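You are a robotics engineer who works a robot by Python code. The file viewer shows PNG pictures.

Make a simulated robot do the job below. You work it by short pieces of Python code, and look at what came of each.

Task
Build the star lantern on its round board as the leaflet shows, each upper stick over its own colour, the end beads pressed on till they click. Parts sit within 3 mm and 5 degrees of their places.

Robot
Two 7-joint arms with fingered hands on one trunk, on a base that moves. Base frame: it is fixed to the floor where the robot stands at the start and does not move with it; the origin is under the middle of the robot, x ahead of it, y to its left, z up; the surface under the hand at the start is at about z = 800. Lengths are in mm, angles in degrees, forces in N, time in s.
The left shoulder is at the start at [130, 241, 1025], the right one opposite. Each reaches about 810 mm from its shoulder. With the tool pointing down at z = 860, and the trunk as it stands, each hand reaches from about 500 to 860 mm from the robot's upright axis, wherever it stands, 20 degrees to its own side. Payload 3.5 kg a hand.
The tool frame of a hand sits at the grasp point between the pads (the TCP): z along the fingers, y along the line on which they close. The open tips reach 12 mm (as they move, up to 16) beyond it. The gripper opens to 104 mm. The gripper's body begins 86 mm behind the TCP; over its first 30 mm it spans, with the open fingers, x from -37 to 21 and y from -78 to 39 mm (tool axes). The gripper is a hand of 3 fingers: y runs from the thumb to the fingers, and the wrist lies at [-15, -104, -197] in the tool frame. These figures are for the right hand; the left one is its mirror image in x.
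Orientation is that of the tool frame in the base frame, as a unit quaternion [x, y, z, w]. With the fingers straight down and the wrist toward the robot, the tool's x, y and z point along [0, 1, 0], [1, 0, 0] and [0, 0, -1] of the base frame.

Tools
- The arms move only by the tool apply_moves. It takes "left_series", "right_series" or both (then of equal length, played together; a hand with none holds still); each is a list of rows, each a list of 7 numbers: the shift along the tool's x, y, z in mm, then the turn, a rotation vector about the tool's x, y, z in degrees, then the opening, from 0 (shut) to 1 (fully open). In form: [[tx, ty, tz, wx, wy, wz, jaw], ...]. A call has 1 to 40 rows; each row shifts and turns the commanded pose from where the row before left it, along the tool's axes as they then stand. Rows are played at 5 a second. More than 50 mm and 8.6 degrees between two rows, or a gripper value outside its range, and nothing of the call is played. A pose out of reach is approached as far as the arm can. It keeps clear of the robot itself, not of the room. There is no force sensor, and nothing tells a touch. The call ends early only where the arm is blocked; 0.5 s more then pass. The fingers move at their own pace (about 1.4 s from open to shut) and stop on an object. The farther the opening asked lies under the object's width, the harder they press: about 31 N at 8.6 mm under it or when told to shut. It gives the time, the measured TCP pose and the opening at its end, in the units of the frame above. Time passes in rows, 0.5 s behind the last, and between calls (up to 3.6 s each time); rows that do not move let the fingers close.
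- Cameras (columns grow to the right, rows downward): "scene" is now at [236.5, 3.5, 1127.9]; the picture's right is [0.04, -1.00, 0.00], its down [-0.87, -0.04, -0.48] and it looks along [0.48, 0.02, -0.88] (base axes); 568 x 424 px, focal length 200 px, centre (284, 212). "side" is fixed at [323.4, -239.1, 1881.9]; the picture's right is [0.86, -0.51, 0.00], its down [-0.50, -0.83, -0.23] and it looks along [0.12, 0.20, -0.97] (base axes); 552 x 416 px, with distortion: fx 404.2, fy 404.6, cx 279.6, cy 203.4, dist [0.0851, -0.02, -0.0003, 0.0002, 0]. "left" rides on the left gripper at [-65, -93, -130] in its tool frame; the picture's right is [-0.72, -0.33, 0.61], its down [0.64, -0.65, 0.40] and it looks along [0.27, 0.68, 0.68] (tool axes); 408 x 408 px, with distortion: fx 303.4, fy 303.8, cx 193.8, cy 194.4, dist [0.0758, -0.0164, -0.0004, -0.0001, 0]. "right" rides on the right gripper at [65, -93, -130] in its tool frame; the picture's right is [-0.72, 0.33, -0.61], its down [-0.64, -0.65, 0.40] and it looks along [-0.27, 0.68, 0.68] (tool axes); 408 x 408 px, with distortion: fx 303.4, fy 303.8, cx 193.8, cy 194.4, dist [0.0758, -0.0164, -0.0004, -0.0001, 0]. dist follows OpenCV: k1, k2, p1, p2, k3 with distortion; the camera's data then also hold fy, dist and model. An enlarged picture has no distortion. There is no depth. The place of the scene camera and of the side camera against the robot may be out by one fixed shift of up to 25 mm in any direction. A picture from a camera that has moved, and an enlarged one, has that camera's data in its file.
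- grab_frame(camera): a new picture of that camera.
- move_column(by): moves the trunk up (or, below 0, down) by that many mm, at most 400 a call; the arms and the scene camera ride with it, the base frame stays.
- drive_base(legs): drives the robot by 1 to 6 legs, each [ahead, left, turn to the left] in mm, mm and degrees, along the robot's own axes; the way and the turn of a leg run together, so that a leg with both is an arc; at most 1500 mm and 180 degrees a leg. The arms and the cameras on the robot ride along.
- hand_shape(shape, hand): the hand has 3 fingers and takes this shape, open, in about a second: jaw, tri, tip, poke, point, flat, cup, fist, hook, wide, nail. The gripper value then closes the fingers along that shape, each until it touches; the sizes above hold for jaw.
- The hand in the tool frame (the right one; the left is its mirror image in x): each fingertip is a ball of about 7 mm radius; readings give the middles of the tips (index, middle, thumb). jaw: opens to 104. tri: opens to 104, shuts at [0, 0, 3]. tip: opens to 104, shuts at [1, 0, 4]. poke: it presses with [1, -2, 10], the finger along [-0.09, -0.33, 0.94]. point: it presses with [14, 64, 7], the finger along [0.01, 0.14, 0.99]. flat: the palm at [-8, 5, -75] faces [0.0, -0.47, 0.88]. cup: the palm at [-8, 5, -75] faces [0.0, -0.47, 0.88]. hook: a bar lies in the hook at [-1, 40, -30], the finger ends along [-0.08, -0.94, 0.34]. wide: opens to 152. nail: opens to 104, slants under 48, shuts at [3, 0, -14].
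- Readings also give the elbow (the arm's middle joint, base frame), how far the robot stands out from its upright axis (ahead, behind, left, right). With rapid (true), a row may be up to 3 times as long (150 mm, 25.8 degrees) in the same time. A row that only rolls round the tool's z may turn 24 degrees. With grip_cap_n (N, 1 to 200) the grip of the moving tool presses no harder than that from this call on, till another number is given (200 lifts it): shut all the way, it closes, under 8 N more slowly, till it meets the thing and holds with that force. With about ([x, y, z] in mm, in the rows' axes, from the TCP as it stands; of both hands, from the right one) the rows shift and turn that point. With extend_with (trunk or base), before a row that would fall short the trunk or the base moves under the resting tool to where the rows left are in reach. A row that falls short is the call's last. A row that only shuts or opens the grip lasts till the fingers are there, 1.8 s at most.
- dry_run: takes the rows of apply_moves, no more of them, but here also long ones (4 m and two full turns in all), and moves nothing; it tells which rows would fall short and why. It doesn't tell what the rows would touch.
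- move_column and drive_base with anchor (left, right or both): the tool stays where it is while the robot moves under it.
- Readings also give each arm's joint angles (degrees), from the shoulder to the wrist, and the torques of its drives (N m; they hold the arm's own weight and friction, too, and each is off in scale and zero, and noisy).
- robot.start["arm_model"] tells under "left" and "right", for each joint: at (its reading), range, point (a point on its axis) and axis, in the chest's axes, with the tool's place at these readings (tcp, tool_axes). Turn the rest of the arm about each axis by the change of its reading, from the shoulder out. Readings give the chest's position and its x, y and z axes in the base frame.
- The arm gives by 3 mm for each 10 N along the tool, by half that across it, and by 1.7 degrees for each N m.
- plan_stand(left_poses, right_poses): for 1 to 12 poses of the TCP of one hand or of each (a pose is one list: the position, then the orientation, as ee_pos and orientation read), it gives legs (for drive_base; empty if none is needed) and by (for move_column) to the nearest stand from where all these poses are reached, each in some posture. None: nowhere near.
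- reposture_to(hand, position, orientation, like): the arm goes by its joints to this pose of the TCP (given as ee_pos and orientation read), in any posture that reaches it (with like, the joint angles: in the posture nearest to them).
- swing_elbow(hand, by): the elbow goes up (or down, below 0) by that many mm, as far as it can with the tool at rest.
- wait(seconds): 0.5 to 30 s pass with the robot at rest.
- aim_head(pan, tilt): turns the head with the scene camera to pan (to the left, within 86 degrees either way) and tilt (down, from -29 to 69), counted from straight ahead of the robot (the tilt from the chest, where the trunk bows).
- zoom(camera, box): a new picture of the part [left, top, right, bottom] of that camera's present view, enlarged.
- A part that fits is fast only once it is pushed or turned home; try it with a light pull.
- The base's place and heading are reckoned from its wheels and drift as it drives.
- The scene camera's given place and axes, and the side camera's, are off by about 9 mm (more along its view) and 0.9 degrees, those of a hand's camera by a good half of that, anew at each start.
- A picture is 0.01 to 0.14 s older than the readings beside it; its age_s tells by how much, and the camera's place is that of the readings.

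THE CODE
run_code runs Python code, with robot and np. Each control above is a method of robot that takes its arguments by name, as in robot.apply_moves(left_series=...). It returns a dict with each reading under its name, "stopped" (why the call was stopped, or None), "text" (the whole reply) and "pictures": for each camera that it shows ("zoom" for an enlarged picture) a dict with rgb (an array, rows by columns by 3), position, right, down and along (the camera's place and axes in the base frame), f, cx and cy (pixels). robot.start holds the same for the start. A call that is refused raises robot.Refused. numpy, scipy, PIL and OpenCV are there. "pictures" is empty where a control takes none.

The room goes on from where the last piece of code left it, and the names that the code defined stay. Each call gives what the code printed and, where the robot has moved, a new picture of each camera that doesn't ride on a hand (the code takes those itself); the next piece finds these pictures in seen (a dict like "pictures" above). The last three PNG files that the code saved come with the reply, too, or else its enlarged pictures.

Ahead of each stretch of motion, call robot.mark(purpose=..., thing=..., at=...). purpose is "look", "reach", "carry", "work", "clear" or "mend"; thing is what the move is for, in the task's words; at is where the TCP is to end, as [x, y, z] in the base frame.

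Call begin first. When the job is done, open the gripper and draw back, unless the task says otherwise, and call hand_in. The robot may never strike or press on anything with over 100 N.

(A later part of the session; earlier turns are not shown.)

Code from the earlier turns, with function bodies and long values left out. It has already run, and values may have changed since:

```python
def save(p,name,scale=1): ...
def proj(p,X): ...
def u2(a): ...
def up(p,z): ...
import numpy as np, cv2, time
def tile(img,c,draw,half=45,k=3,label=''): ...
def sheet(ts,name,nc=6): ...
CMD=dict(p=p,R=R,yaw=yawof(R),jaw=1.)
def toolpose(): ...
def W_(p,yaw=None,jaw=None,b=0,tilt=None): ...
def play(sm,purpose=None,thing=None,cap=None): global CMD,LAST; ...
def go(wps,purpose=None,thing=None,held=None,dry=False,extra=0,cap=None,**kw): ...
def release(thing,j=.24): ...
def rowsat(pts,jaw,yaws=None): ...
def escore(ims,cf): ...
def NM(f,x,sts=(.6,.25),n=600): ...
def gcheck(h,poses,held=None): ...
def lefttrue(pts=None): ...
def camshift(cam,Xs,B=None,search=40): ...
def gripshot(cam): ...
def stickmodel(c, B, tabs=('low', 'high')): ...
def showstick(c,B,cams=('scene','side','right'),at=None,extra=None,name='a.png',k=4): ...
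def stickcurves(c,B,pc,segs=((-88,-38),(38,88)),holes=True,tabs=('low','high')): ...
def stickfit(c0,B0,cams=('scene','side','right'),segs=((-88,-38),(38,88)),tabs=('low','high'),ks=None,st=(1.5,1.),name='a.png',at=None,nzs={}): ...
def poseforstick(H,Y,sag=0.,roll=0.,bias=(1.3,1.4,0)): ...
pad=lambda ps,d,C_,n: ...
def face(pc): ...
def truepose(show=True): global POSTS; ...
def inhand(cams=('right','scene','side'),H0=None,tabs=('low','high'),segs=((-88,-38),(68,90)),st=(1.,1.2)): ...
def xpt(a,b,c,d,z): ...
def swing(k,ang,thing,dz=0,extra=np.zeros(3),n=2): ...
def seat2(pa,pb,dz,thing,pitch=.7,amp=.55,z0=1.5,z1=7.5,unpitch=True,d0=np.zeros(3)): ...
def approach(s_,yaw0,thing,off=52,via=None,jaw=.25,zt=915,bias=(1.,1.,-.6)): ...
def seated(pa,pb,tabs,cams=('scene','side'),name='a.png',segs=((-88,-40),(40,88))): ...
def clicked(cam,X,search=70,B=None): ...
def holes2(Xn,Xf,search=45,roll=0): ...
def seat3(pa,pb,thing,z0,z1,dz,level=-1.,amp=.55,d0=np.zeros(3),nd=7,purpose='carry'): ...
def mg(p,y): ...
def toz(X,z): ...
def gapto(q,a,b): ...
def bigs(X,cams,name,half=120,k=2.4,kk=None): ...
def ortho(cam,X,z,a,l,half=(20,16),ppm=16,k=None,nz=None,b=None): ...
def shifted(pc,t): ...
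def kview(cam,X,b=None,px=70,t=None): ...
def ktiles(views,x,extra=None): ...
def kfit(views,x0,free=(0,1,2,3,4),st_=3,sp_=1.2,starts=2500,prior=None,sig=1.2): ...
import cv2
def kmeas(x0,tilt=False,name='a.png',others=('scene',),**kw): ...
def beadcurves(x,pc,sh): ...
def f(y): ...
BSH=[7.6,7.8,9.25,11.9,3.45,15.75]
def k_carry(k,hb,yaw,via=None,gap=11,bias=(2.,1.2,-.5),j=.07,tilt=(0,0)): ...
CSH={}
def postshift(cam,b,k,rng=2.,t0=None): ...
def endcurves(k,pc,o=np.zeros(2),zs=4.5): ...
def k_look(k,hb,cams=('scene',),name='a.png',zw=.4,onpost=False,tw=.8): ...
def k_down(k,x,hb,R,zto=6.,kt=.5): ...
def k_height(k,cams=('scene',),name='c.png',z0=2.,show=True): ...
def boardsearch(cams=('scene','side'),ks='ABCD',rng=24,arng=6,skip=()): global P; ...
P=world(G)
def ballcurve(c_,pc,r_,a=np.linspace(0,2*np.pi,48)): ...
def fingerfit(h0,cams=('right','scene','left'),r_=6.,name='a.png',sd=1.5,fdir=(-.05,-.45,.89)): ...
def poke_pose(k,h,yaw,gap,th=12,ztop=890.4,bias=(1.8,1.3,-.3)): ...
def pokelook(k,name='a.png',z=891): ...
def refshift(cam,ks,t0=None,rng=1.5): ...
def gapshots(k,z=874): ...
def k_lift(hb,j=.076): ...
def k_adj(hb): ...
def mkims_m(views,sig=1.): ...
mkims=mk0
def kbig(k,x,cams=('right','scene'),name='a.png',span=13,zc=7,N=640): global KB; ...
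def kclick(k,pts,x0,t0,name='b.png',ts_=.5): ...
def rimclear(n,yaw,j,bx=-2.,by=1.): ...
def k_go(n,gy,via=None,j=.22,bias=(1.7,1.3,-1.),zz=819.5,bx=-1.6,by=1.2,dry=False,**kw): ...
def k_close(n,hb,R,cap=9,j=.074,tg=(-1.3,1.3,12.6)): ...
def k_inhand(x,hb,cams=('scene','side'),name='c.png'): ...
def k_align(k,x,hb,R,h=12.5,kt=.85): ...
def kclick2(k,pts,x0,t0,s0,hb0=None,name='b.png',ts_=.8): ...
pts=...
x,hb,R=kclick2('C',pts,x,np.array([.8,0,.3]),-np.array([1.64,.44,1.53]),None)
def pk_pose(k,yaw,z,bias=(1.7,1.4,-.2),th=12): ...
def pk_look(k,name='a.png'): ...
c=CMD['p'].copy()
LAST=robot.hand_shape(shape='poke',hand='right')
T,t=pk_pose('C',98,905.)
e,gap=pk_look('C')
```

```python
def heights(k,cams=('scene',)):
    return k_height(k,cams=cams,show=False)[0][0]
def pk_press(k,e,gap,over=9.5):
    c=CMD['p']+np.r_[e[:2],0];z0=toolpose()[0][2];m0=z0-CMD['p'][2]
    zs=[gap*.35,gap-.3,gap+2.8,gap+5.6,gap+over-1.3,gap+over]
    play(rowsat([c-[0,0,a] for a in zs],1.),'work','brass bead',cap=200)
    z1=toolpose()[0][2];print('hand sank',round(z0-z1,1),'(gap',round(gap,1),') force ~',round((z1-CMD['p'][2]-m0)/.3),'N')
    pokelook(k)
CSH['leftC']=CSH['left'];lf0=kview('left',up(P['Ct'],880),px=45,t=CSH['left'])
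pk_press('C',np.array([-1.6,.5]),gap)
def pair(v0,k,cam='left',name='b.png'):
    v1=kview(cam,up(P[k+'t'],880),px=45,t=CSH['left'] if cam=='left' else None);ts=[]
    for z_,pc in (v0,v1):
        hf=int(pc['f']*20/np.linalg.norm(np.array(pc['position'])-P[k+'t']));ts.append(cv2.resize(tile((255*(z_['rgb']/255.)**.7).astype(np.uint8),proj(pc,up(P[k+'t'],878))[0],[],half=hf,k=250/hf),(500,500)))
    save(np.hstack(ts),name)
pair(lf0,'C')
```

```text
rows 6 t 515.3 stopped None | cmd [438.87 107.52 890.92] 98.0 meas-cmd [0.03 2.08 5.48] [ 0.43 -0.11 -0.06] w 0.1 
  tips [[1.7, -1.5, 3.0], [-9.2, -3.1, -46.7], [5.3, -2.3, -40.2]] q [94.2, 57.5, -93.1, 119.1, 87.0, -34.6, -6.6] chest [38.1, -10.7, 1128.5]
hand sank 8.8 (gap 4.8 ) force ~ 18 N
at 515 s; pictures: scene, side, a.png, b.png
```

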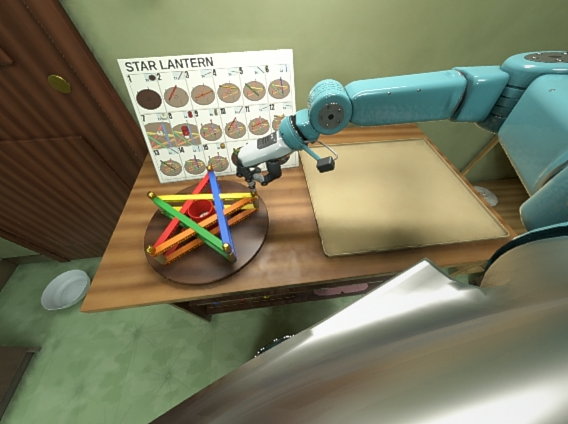

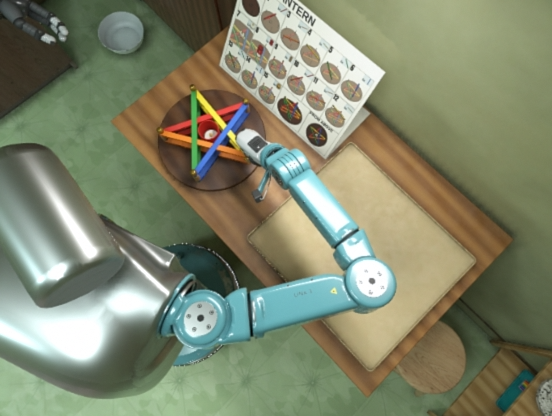

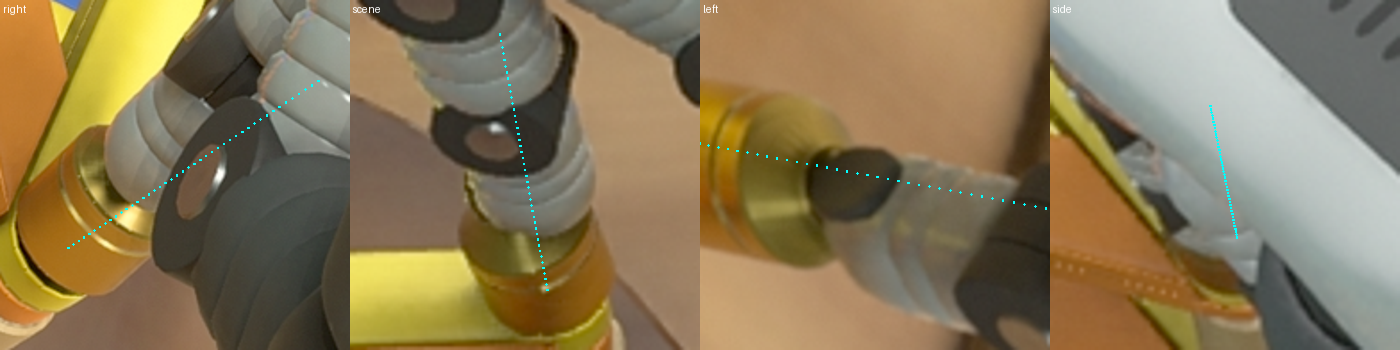

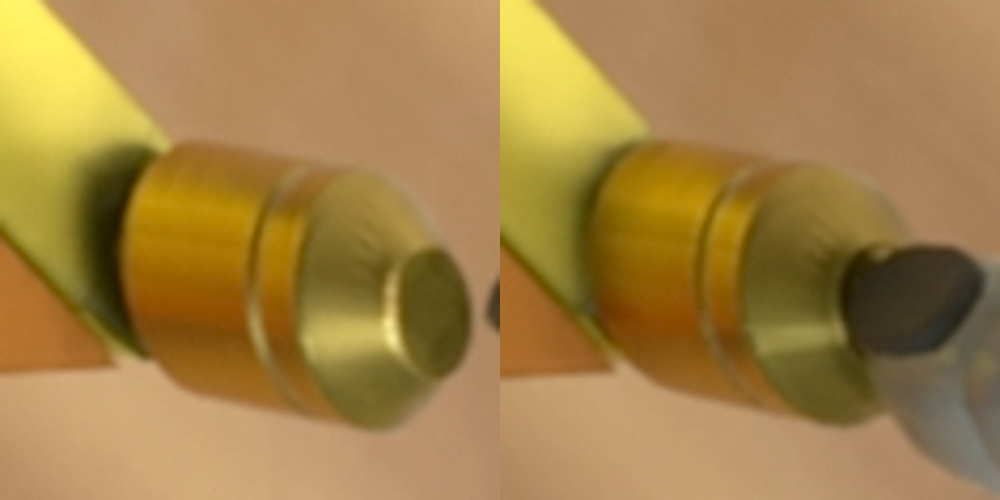

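```python
def k_free(k,cams,name='a.png',z0=1.5,tsd=.35):
    V=[kview(c,up(P[k+'t'],880),px=55 if c!='side' else 40,t=CSH['left'] if c=='left' else None) for c in cams];ims=mkims(V,1.1);T=up(P[k+'t'],871.2);n=len(V)
    def f(w): return -sum(escore([im],lambda pc:beadcurves(np.r_[T+[0,0,w[0]]+w[3+3*i:6+3*i],w[1:3]],pc,BSH)) for i,im in enumerate(ims))+w[3:]@w[3:]*.5/tsd**2*.3+.01*w[1:3]@w[1:3]
    rs=np.random.RandomState(0);sd=np.r_[1.2,3,3,.5*np.ones(3*n)];g=sorted([np.r_[z0,np.zeros(2+3*n)]+rs.randn(3+3*n)*sd for i in range(1200)],key=f);w=min((NM(f,a,(.4,.15),900) for a in g[:3]),key=f)
    ts=[]
    for i,v in enumerate(V):
        q=np.vstack(beadcurves(np.r_[T+[0,0,w[0]]+w[3+3*i:6+3*i],w[1:3]],v[1],BSH));hf=int(np.ptp(q,axis=0).max()*.8)
        ts.append(cv2.resize(tile((255*(v[0]['rgb']/255.)**.7).astype(np.uint8),(q.max(0)+q.min(0))/2,[(q,(0,255,255))],half=hf,k=230/hf),(460,460)))
    with np.printoptions(precision=2): print(k,'height',round(w[0],2),'tilt',w[1:3],'cam shifts',w[3:])
    return w,ts
w,ts=k_free('C',('right','scene','left'));w2,ts2=k_free('E',('scene','side','left'));sheet(ts+ts2,'a.png',3)
```

```text
C height 0.86 tilt [-3.7  -4.85] cam shifts [-1.32  0.01 -0.24  0.16  0.12  0.23 -0.92 -0.79 -0.06]
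E height 1.82 tilt [ 2.13 -1.53] cam shifts [-0.14  0.2   0.13 -0.06  0.3   0.12 -0.74  0.04 -0.24]
at 515 s; pictures: a.png
```

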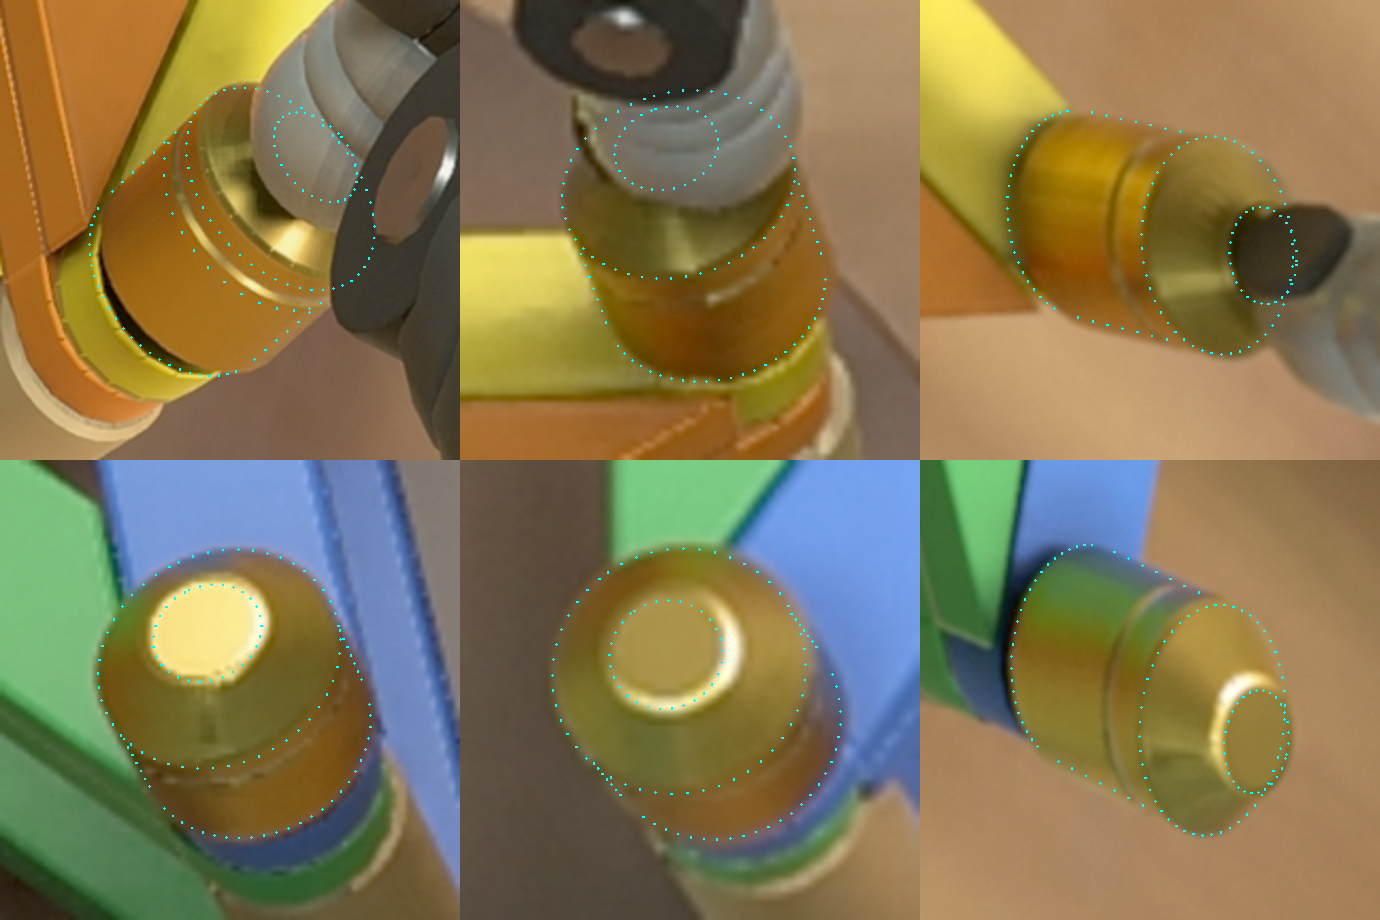

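```python
c=CMD['p'].copy();d=np.array([2.2,-1.4,-2.5])
play(rowsat([c+d*[.5,.5,.3],c+d],1.),'work','brass bead')
w,ts=k_free('C',('right','scene','left'));sheet(ts,'a.png',3)
```

```text
rows 2 t 516.0 stopped None | cmd [441.07 106.12 888.42] 98.0 meas-cmd [-1.87  3.18  8.18] [ 0.68 -0.11  0.06] w 0.1 
  tips [[2.0, 1.9, 2.7], [-9.2, -3.1, -46.7], [5.3, -2.3, -40.2]] q [94.0, 57.7, -93.0, 119.1, 87.4, -34.3, -7.2] chest [37.2, -11.7, 1128.8]
C height 1.24 tilt [-5.97 -4.47] cam shifts [-0.13  0.54  0.15 -0.02 -0.08  0.01 -0.68 -0.3  -0.13]
at 516 s; pictures: scene, side, a.png
```

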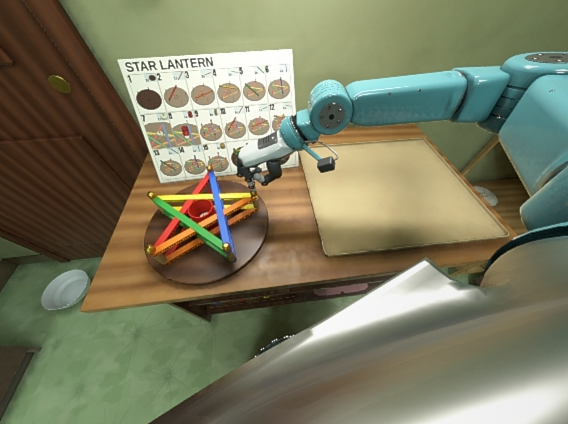

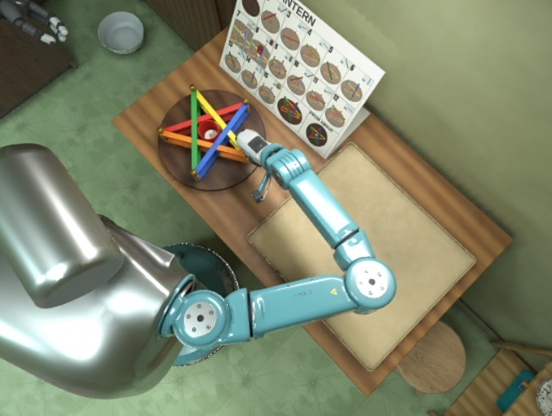

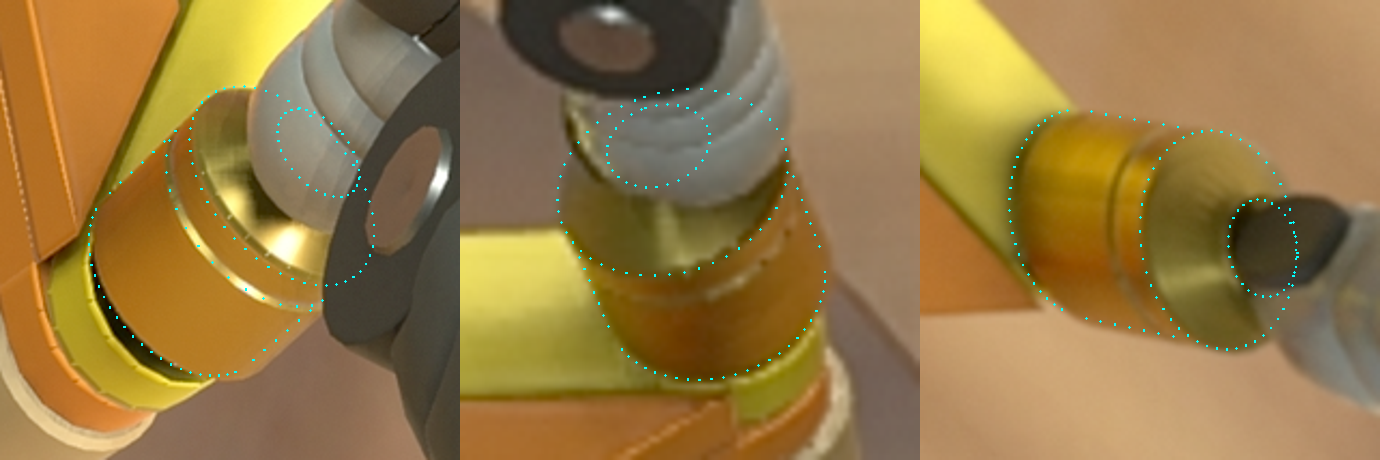

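```python
c=CMD['p'].copy()
play(rowsat([c+[-1.1,.7,4],c+[-2.2,1.4,9],c+[-2.2,1.4,15],c+[-2.2,1.4,19]],1.),'clear','brass bead')
w,ts=k_free('C',('right','scene','left'));sheet(ts,'a.png',3)
```

```text
rows 4 t 517.3 stopped None | cmd [438.87 107.52 907.42] 98.0 meas-cmd [ 1.63  1.38 -0.72] [ 0.09 -0.14 -0.06] w 0.1 
  tips [[2.0, 1.9, 2.7], [-9.2, -3.1, -46.7], [5.3, -2.3, -40.2]] q [95.3, 57.8, -92.0, 119.6, 88.2, -36.5, -6.4] chest [38.8, -10.6, 1128.4]
C height 1.16 tilt [ 0.69 -1.18] cam shifts [-1.28 -0.14 -0.22 -0.42  0.71 -0.07 -0.81 -0.82  0.41]
at 517 s; pictures: scene, side, a.png
```

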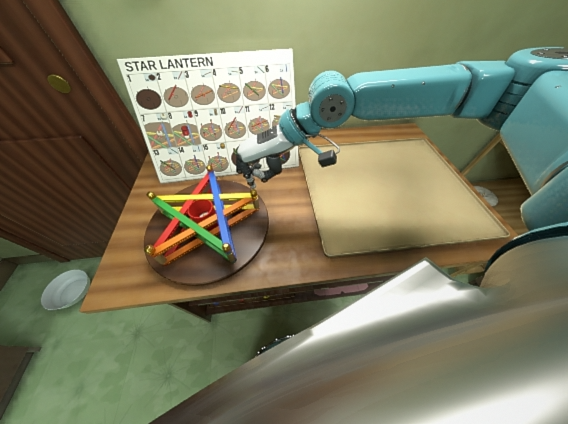

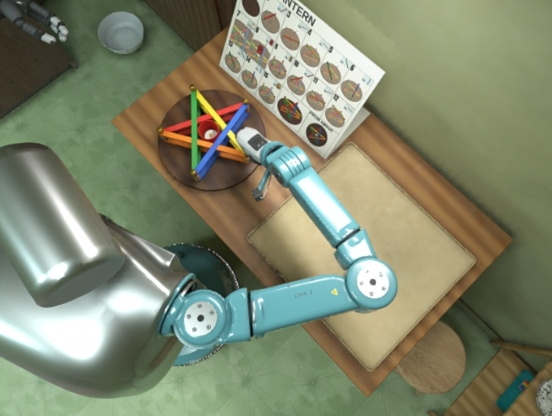

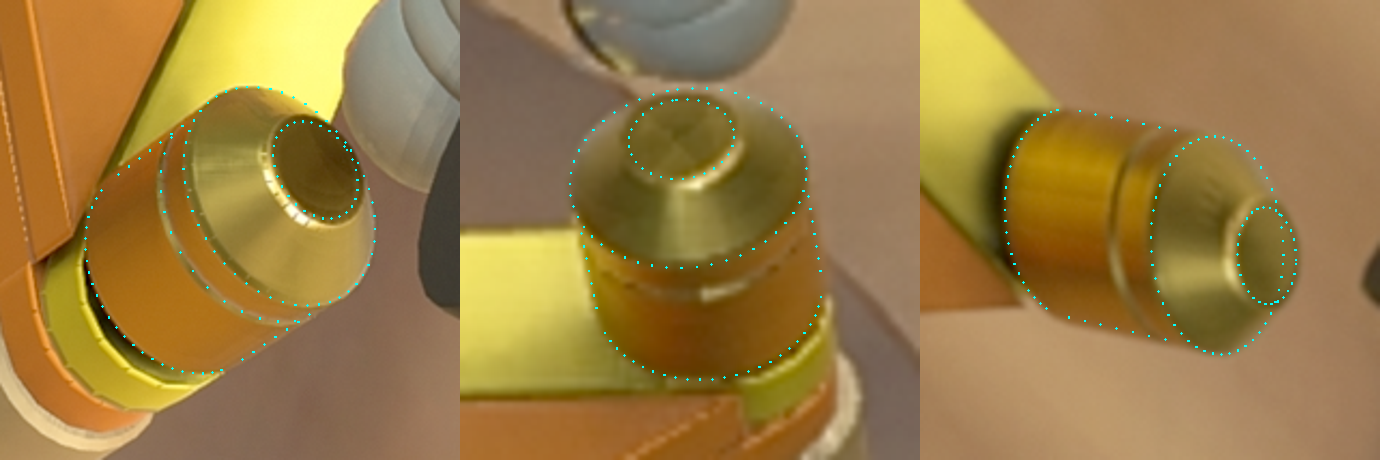

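```python
PY=3.7
def pk_pose(k,yaw,z,bias=(1.7,1.2,-.2),th=12):
    u=u2(yaw);t=np.array([u[1],-u[0]])*th
    return up(P[k+'t'],z)-2.5*u2(yaw+90)-PY*u-np.array(bias),t
def pk_look(k,name='a.png'):
    p,R=toolpose();yaw=CMD['yaw'];v=kview('right',up(P[k+'t'],882))
    x,s=kfit([v],np.r_[P[k+'t'][:2],874.7,0,0],free=(0,1,2),sp_=1.,starts=800,prior=lambda x:1.*(x[2]-874.9)**2)
    e=up(x,p[2])-2.5*u2(yaw+90)-PY*u2(yaw)-p;gap=p[2]-(x[2]+26.)
    with np.printoptions(precision=2): print('bead seen at',x[:3]-up(P[k+'t'],871.2),round(s,1),'trim',e,'gap',round(gap,1),'tips',LAST['right_fingertips'][0])
    pokelook(k,name);return e,gap
def pk_hop(k,yaw,bias=(1.7,1.2,-.2)):
    T,t=pk_pose(k,yaw,905.,bias);c=CMD['p']
    go([W_(up(c,917),b=9),W_(up(T,917),yaw,1.,tilt=t,b=9),W_(T,yaw,1.,tilt=t)],'reach','brass bead',vend=5)
    return pk_look(k)
e,gap=pk_hop('A',100)
```

```text
rows 10 t 519.7 stopped None | cmd [511.86 235.   905.2 ] 100.0 meas-cmd [ 0.74  1.2  -0.9 ] [0.09 0.11 0.04] w 0.1 
  tips [[2.6, -0.4, 3.5], [-9.2, -3.1, -46.7], [5.3, -2.3, -40.2]] q [93.5, 31.4, -86.5, 80.9, 104.3, -42.6, -28.1] chest [38.9, -10.7, 1127.8]
bead seen at [-0.31 -0.61  3.65] 49.1 trim [ 0.64 -0.61  0.  ] gap 3.4 tips [2.6, -0.4, 3.5]
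at 520 s; pictures: scene, side, a.png
```

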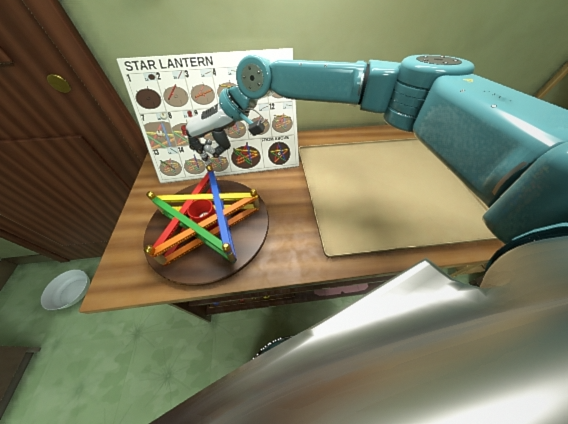

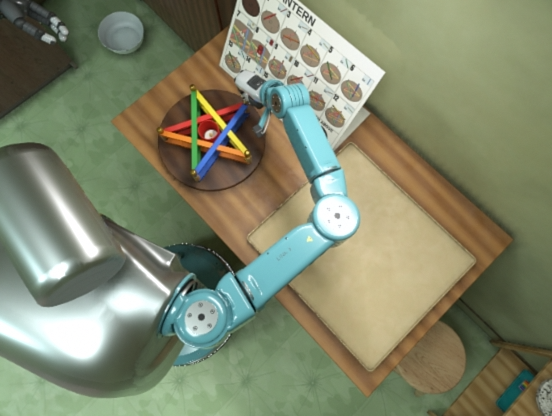

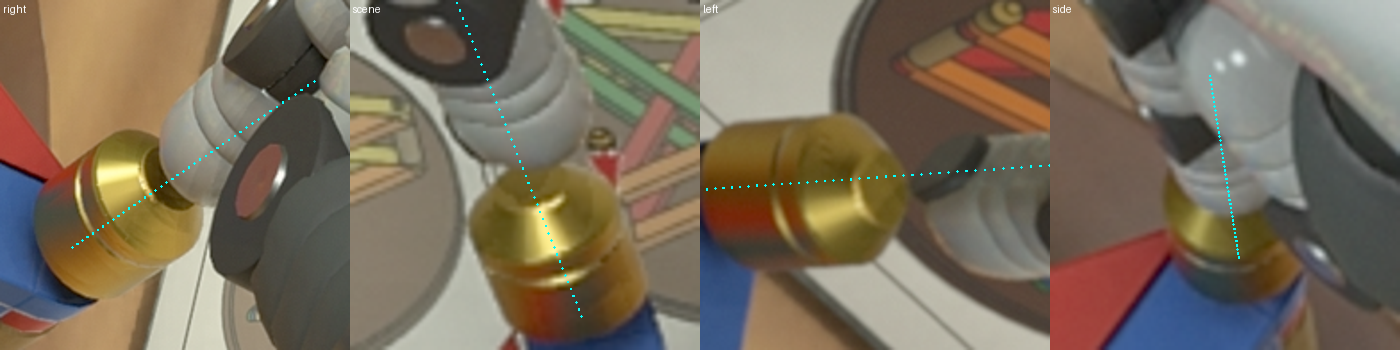

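```python
def pk_press(k,e,gap,over=11.,ff=(1.4,-.3),cams=('right','scene','left')):
    c=CMD['p']+np.r_[e[:2],0];z0=toolpose()[0][2];m0=toolpose()[0]-CMD['p'];ff=np.r_[ff,0]
    zs=[gap*.35,gap-.3,gap+3,gap+6.2,gap+over-1.6,gap+over]
    play(rowsat([c-[0,0,a]+ff*max(0,a-gap)/over for a in zs],1.),'work','brass bead',cap=200)
    z1=toolpose()[0][2];m=toolpose()[0]-CMD['p']-m0;print('hand sank',round(z0-z1,1),'(gap',round(gap,1),') force ~',round(m[2]/.3),'N, drift',m[:2])
    w,ts=k_free(k,cams);sheet(ts,'a.png',3);return w
w=pk_press('A',e,gap)
```

```text
rows 6 t 521.4 stopped None | cmd [513.9  234.09 890.75] 100.0 meas-cmd [-1.9   1.51  7.65] [0.55 0.15 0.05] w 0.1 
  tips [[1.9, -0.5, 2.8], [-9.2, -3.1, -46.7], [5.3, -2.3, -40.2]] q [92.2, 31.3, -86.0, 80.3, 104.4, -42.0, -29.5] chest [38.5, -10.5, 1126.9]
hand sank 5.9 (gap 3.4 ) force ~ 28 N, drift [-2.6  0.3]
A height 2.61 tilt [ 1.86 -0.59] cam shifts [ 0.43 -0.04  0.04 -0.35 -0.21 -0.59 -0.17 -0.87  0.51]
at 521 s; pictures: scene, side, a.png
```

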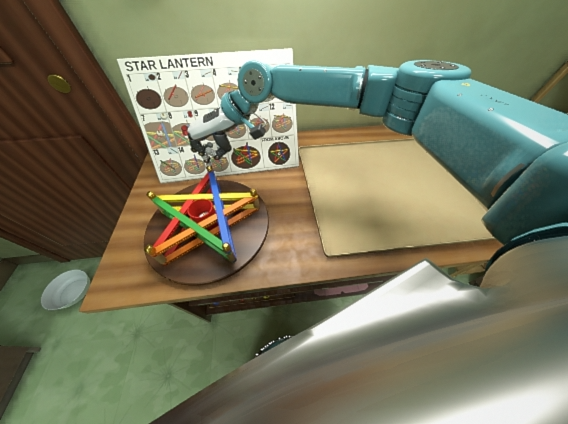

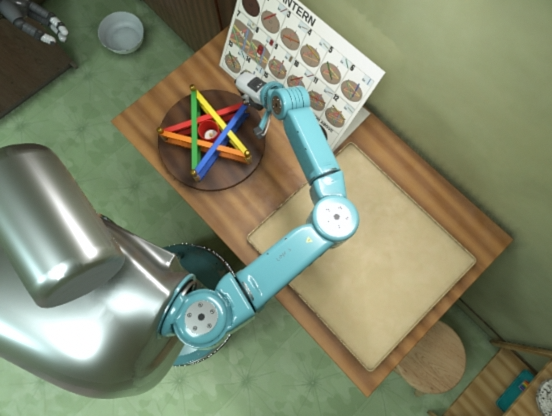

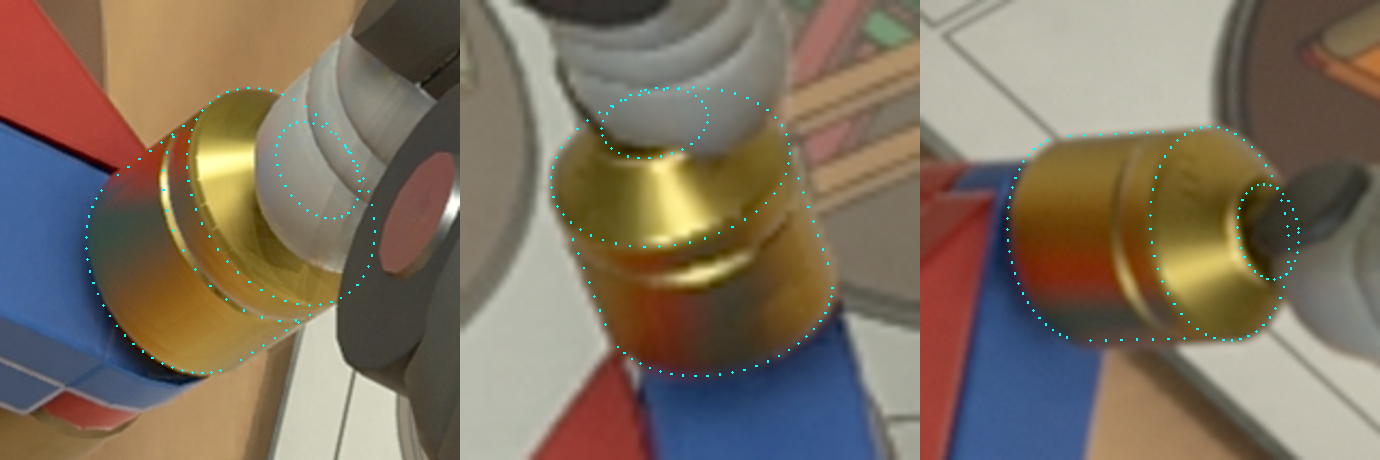

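```python
pokelook('A')
for k in 'ABCDE':
    v=kview('left',up(P[k+'t'],880),px=45,t=CSH['left'])
    print(k,None if v is None else 'ok')
```

```text
A ok
B ok
C ok
D ok
E ok
at 521 s; pictures: a.png
```

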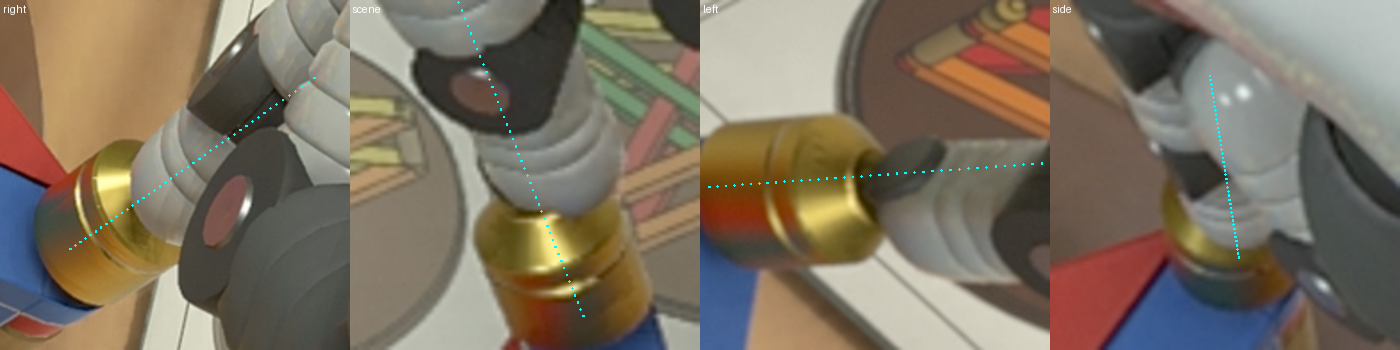

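```python
def pk_hop(k,yaw,bias=(1.4,1.2,-.2),ff=(1.4,-.3)):
    T,t=pk_pose(k,yaw,905.,bias);c=CMD['p']-np.r_[ff,0]
    go([W_(up(c,902),b=3),W_(up(c,917),b=9),W_(up(T,917),yaw,1.,tilt=t,b=9),W_(T,yaw,1.,tilt=t)],'reach','brass bead',vend=5)
    return pk_look(k)
e,gap=pk_hop('D',103,bias=(1.3,1.2,.2))
w,ts=k_free('A',('scene','side','left'));sheet(ts,'b.png',3)
```

```text
rows 10 t 523.8 stopped None | cmd [412.14 342.56 904.8 ] 103.0 meas-cmd [ 0.66  0.34 -0.1 ] [ 0.03 -0.1   0.04] w 0.1 
  tips [[1.8, 0.7, 3.8], [-9.2, -3.1, -46.7], [5.3, -2.3, -40.2]] q [96.7, 11.4, -92.3, 74.1, 96.3, -37.3, -13.3] chest [38.9, -9.7, 1128.3]
bead seen at [-0.34 -1.72  3.33] 49.5 trim [ 0.3  -0.85  0.  ] gap 4.2 tips [1.8, 0.7, 3.8]
A height 2.0 tilt [-0.81 -0.98] cam shifts [-0.1  -0.22 -0.3  -0.12  0.11  0.02  0.12 -0.15  0.27]
at 524 s; pictures: scene, side, a.png, b.png
```

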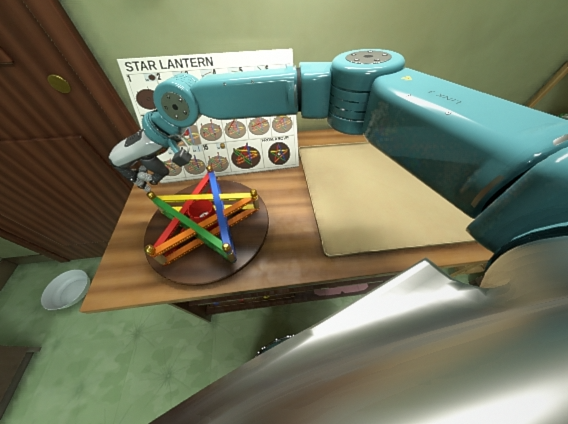

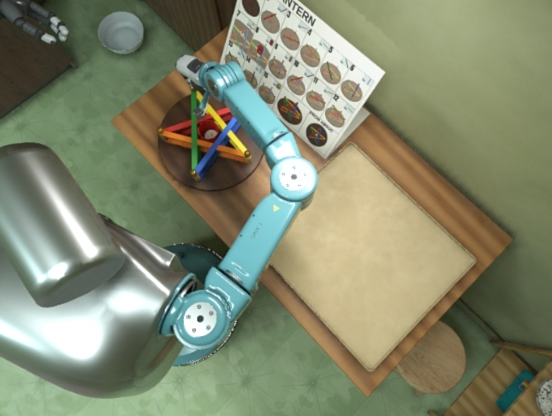

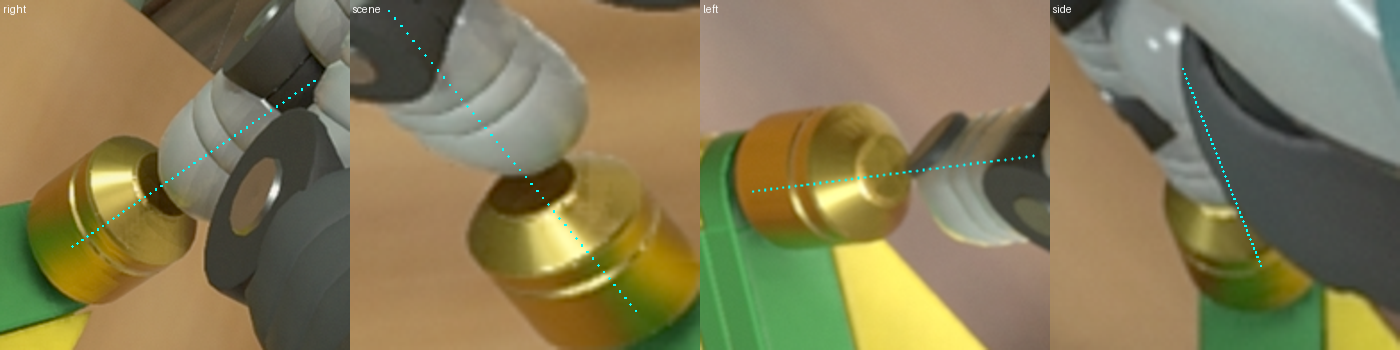

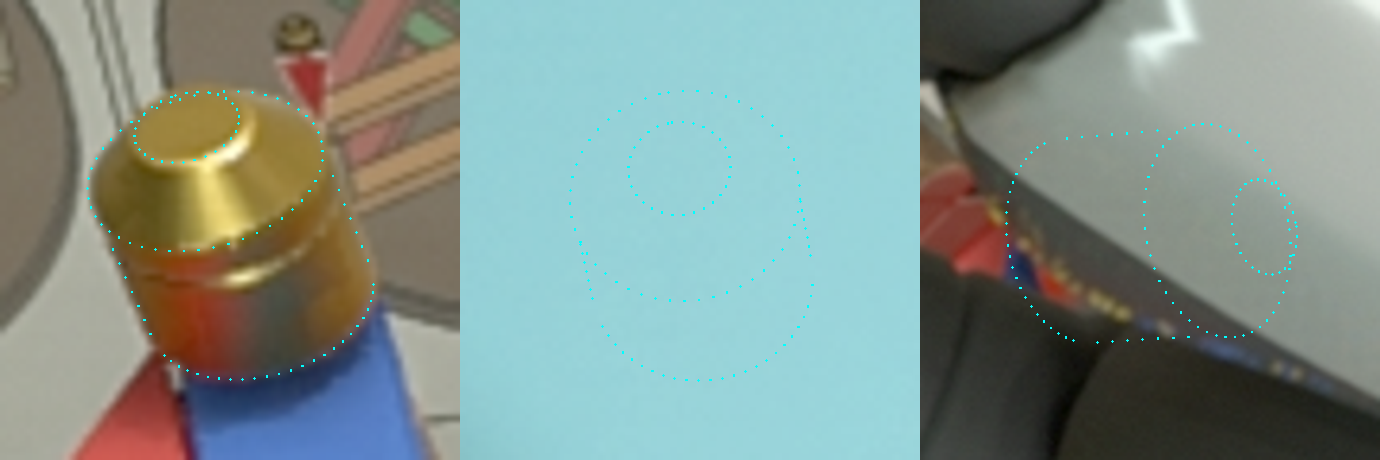

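```python
w=pk_press('D',e,gap,over=10.5,ff=(1.2,.4));pokelook('D','b.png')
```

```text
rows 6 t 525.5 stopped None | cmd [413.64 342.11 890.13] 103.0 meas-cmd [0.96 0.29 8.07] [ 0.59 -0.02 -0.08] w 0.1 
  tips [[2.6, -1.3, 3.0], [-9.2, -3.1, -46.7], [5.3, -2.3, -40.2]] q [95.4, 11.5, -91.9, 73.4, 96.1, -36.6, -14.6] chest [38.6, -11.6, 1128.4]
hand sank 6.5 (gap 4.2 ) force ~ 27 N, drift [ 0.3 -0. ]
D height 1.66 tilt [-0.19  0.55] cam shifts [-1.41 -0.47 -0.24 -0.3  -0.01 -0.24  0.33 -0.4   0.53]
at 526 s; pictures: scene, side, a.png, b.png
```

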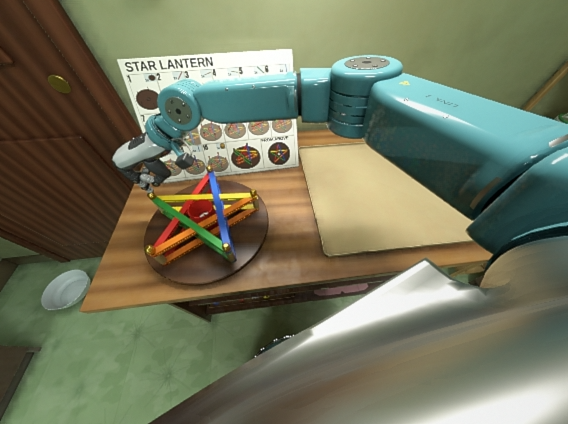

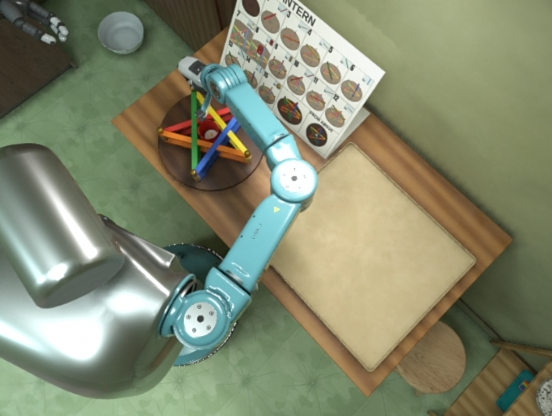

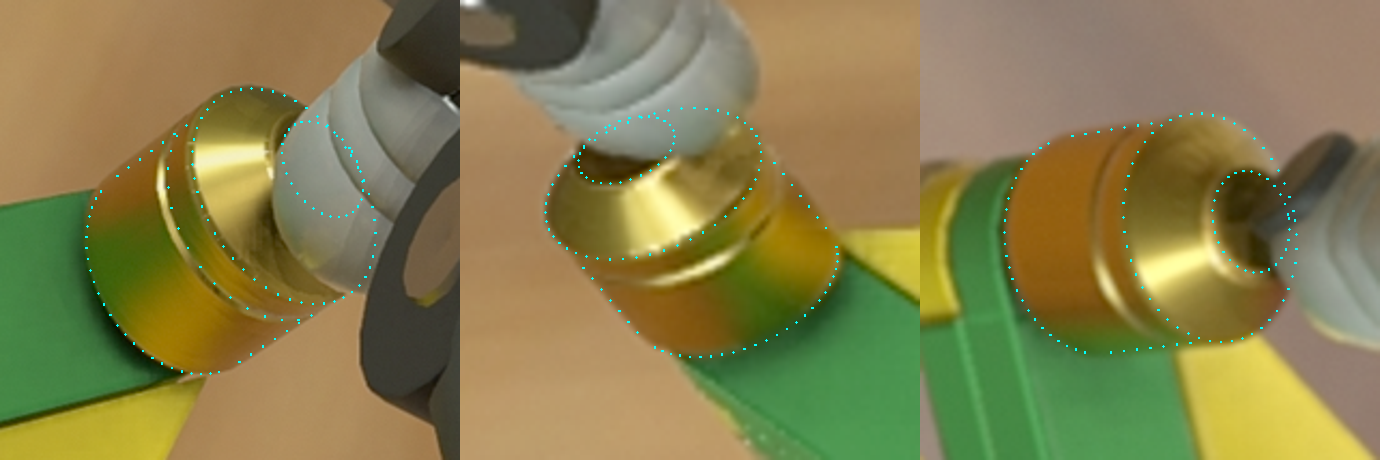

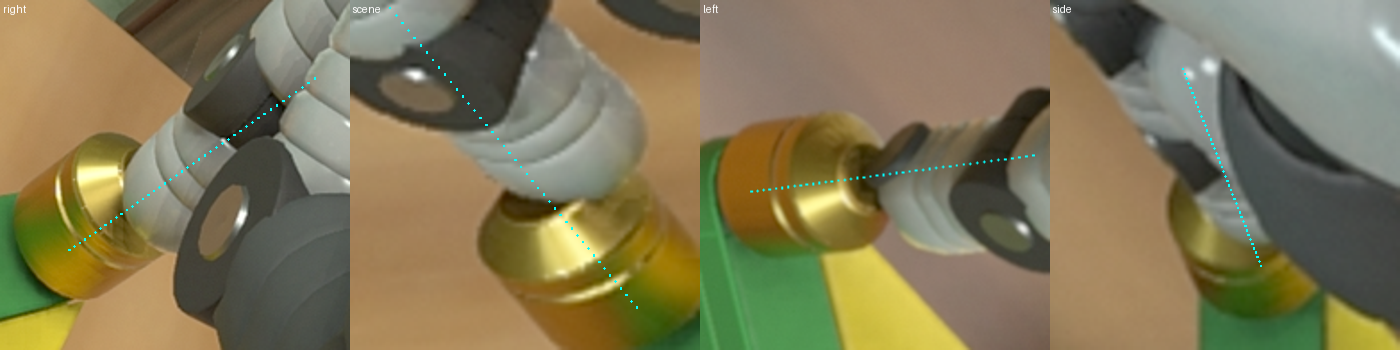

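```python
e,gap=pk_hop('B',118,bias=(1.5,1.3,-.3),ff=(1.2,.4))
```

```text
rows 10 t 527.9 stopped None | cmd [279.48 281.23 905.3 ] 118.0 meas-cmd [ 0.72  0.67 -0.1 ] [ 0.23 -0.18 -0.32] w 0.1 
  tips [[1.6, 1.1, 2.5], [-9.2, -3.1, -46.7], [5.3, -2.3, -40.2]] q [99.4, 16.3, -96.7, 102.3, 85.5, -34.2, 1.0] chest [39.8, -10.4, 1128.0]
bead seen at [-0.51 -1.35  2.9 ] 51.9 trim [ 0.27 -0.73  0.  ] gap 5.1 tips [1.6, 1.1, 2.5]
at 528 s; pictures: scene, side, a.png
```

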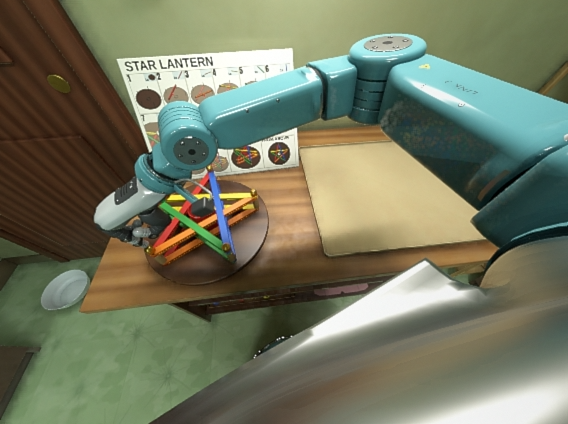

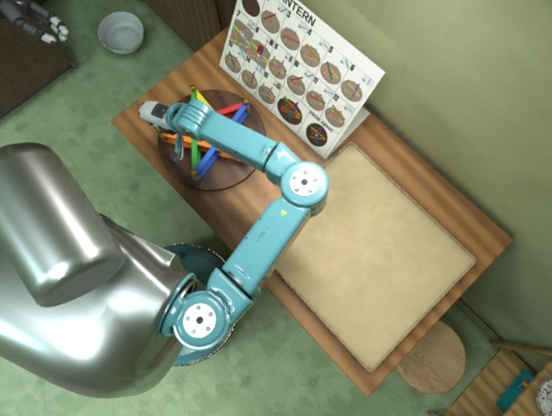

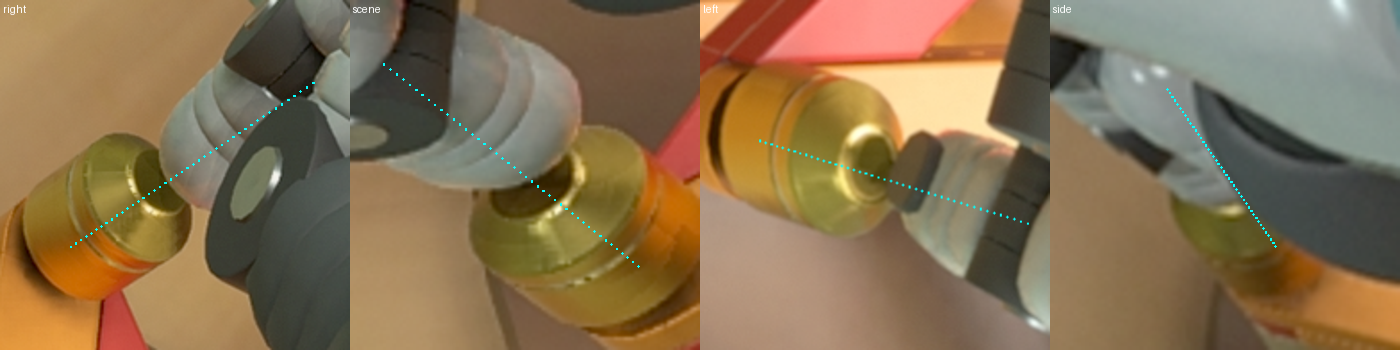

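```python
w=pk_press('B',e*.6,4.6,over=10.5,ff=(.5,.3));pokelook('B','b.png')
```

```text
rows 6 t 529.4 stopped None | cmd [280.15 281.09 890.2 ] 118.0 meas-cmd [0.15 0.91 7.1 ] [0.89 0.05 0.15] w 0.1 
  tips [[2.1, -1.1, 3.4], [-9.2, -3.1, -46.7], [5.3, -2.3, -40.2]] q [97.9, 16.3, -96.8, 101.6, 85.4, -33.2, -0.7] chest [39.3, -10.8, 1128.2]
hand sank 7.9 (gap 4.6 ) force ~ 24 N, drift [-0.6  0.2]
B height 1.32 tilt [-2.94 -0.69] cam shifts [-1.14 -0.22 -0.05 -0.   -0.03 -0.09  0.51  0.16  0.13]
at 529 s; pictures: scene, side, a.png, b.png
```

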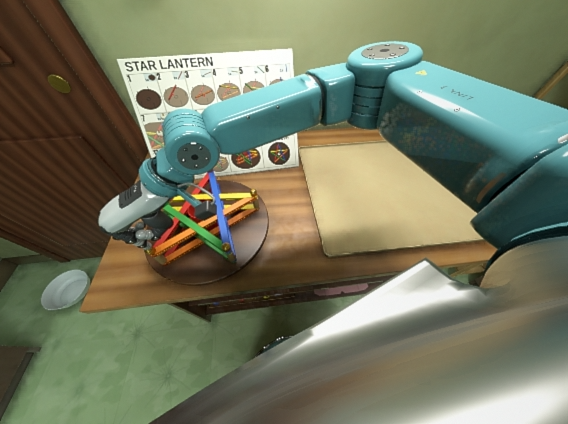

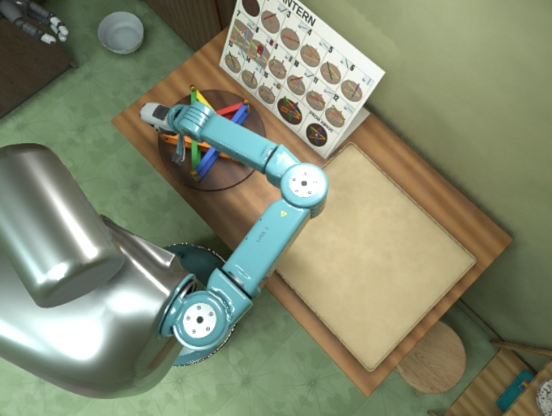

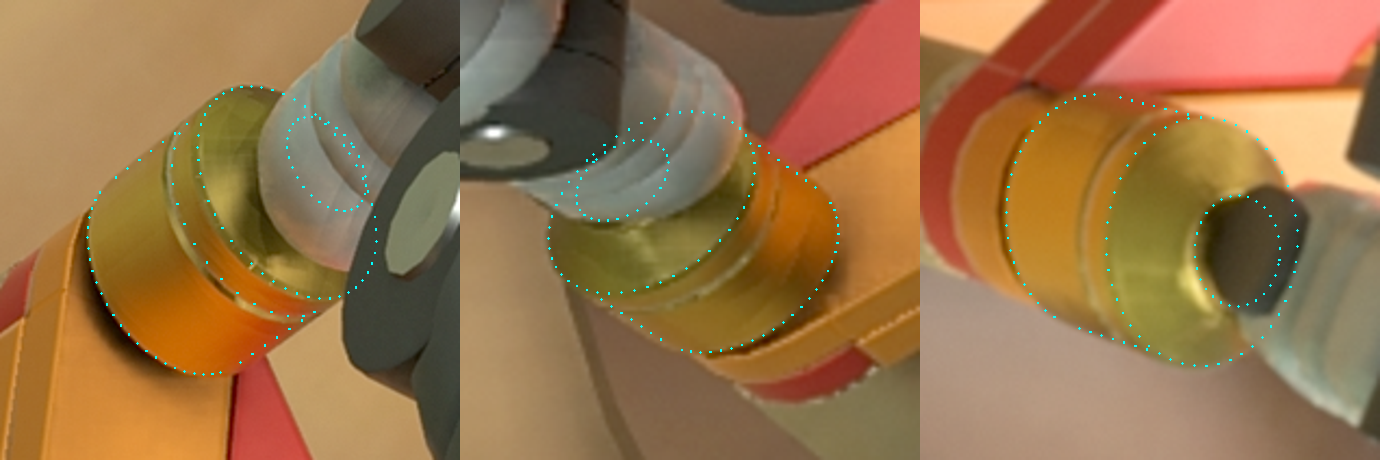

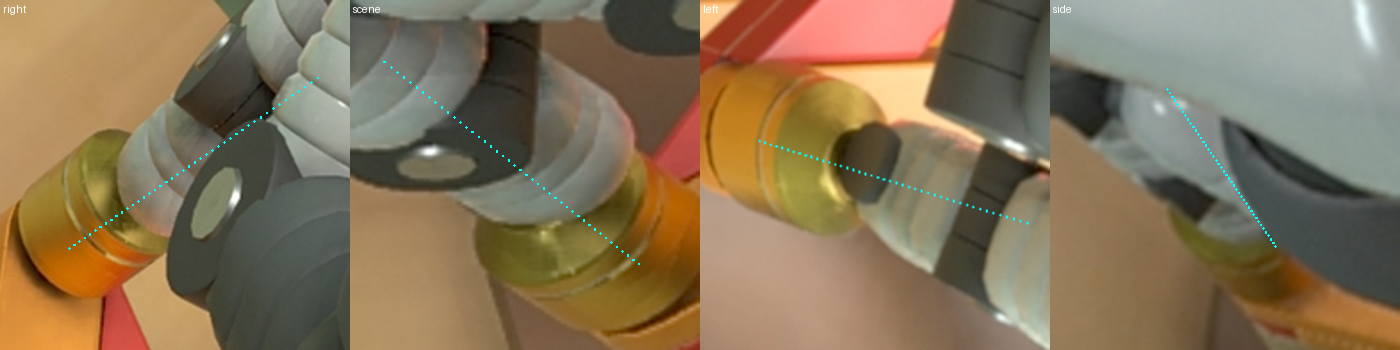

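```python
def pl_pose(k,yaw,z,bias): return up(P[k+'t'],z)+1.6*u2(yaw+90)-.8*u2(yaw)-np.array(bias)
def pl_meas(k): return kmeas(np.r_[P[k+'t'][:2],872.9,0,0],sp_=1.,starts=1000,prior=lambda x:.6*(x[2]-873.)**2)
c=CMD['p']-[.5,.3,0];T=pl_pose('B',125,909,(1.3,1.3,-.3))
go([W_(up(c,903),b=3),W_(T,125,1.,tilt=[0,0])],'clear','brass bead')
robot.mark(purpose='reach',thing='brass bead',at=up(P['Bt'],886).tolist())
LAST=robot.hand_shape(shape='jaw',hand='right');CMD['jaw']=1.
c=CMD['p'].copy();zt=886.7
play(rowsat([c-[0,0,(c[2]-zt)*f_] for f_ in (.05,.15,.32,.55,.78,.93,1.)],[.86,.72,.58,.44,.31,.21,.21]),'reach','brass bead',cap=9)
x,hb,ht,R=pl_meas('B')
```

```text
rows 5 t 530.7 stopped None | cmd [274.89 281.75 909.3 ] 125.0 meas-cmd [ 0.11  0.45 -1.1 ] [0.22 0.07 0.28] w 0.1 
  tips [[2.9, 0.2, 2.5], [-9.2, -3.1, -46.7], [5.3, -2.3, -40.2]] q [103.5, 8.1, -95.8, 93.0, 98.7, -47.7, -11.6] chest [38.0, -11.1, 1129.7]
rows 7 t 533.7 stopped None | cmd [274.89 281.75 886.7 ] 125.0 meas-cmd [ 0.51 -0.35  0.  ] [0.22 0.07 0.17] w 24.7 
  tips [[6.0, 18.5, 3.4], [-10.7, 19.2, 3.8], [-0.1, -21.0, 3.2]] q [101.0, 7.8, -97.2, 92.3, 96.4, -46.1, -11.9] chest [37.9, -11.1, 1129.7]
bead [276.7  285.28 872.74   0.     0.  ] score 50.8 tool foot [-3.28  2.37 13.97] top [-3.3   2.43 -1.93]
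at 534 s; pictures: scene, side, a.png
```

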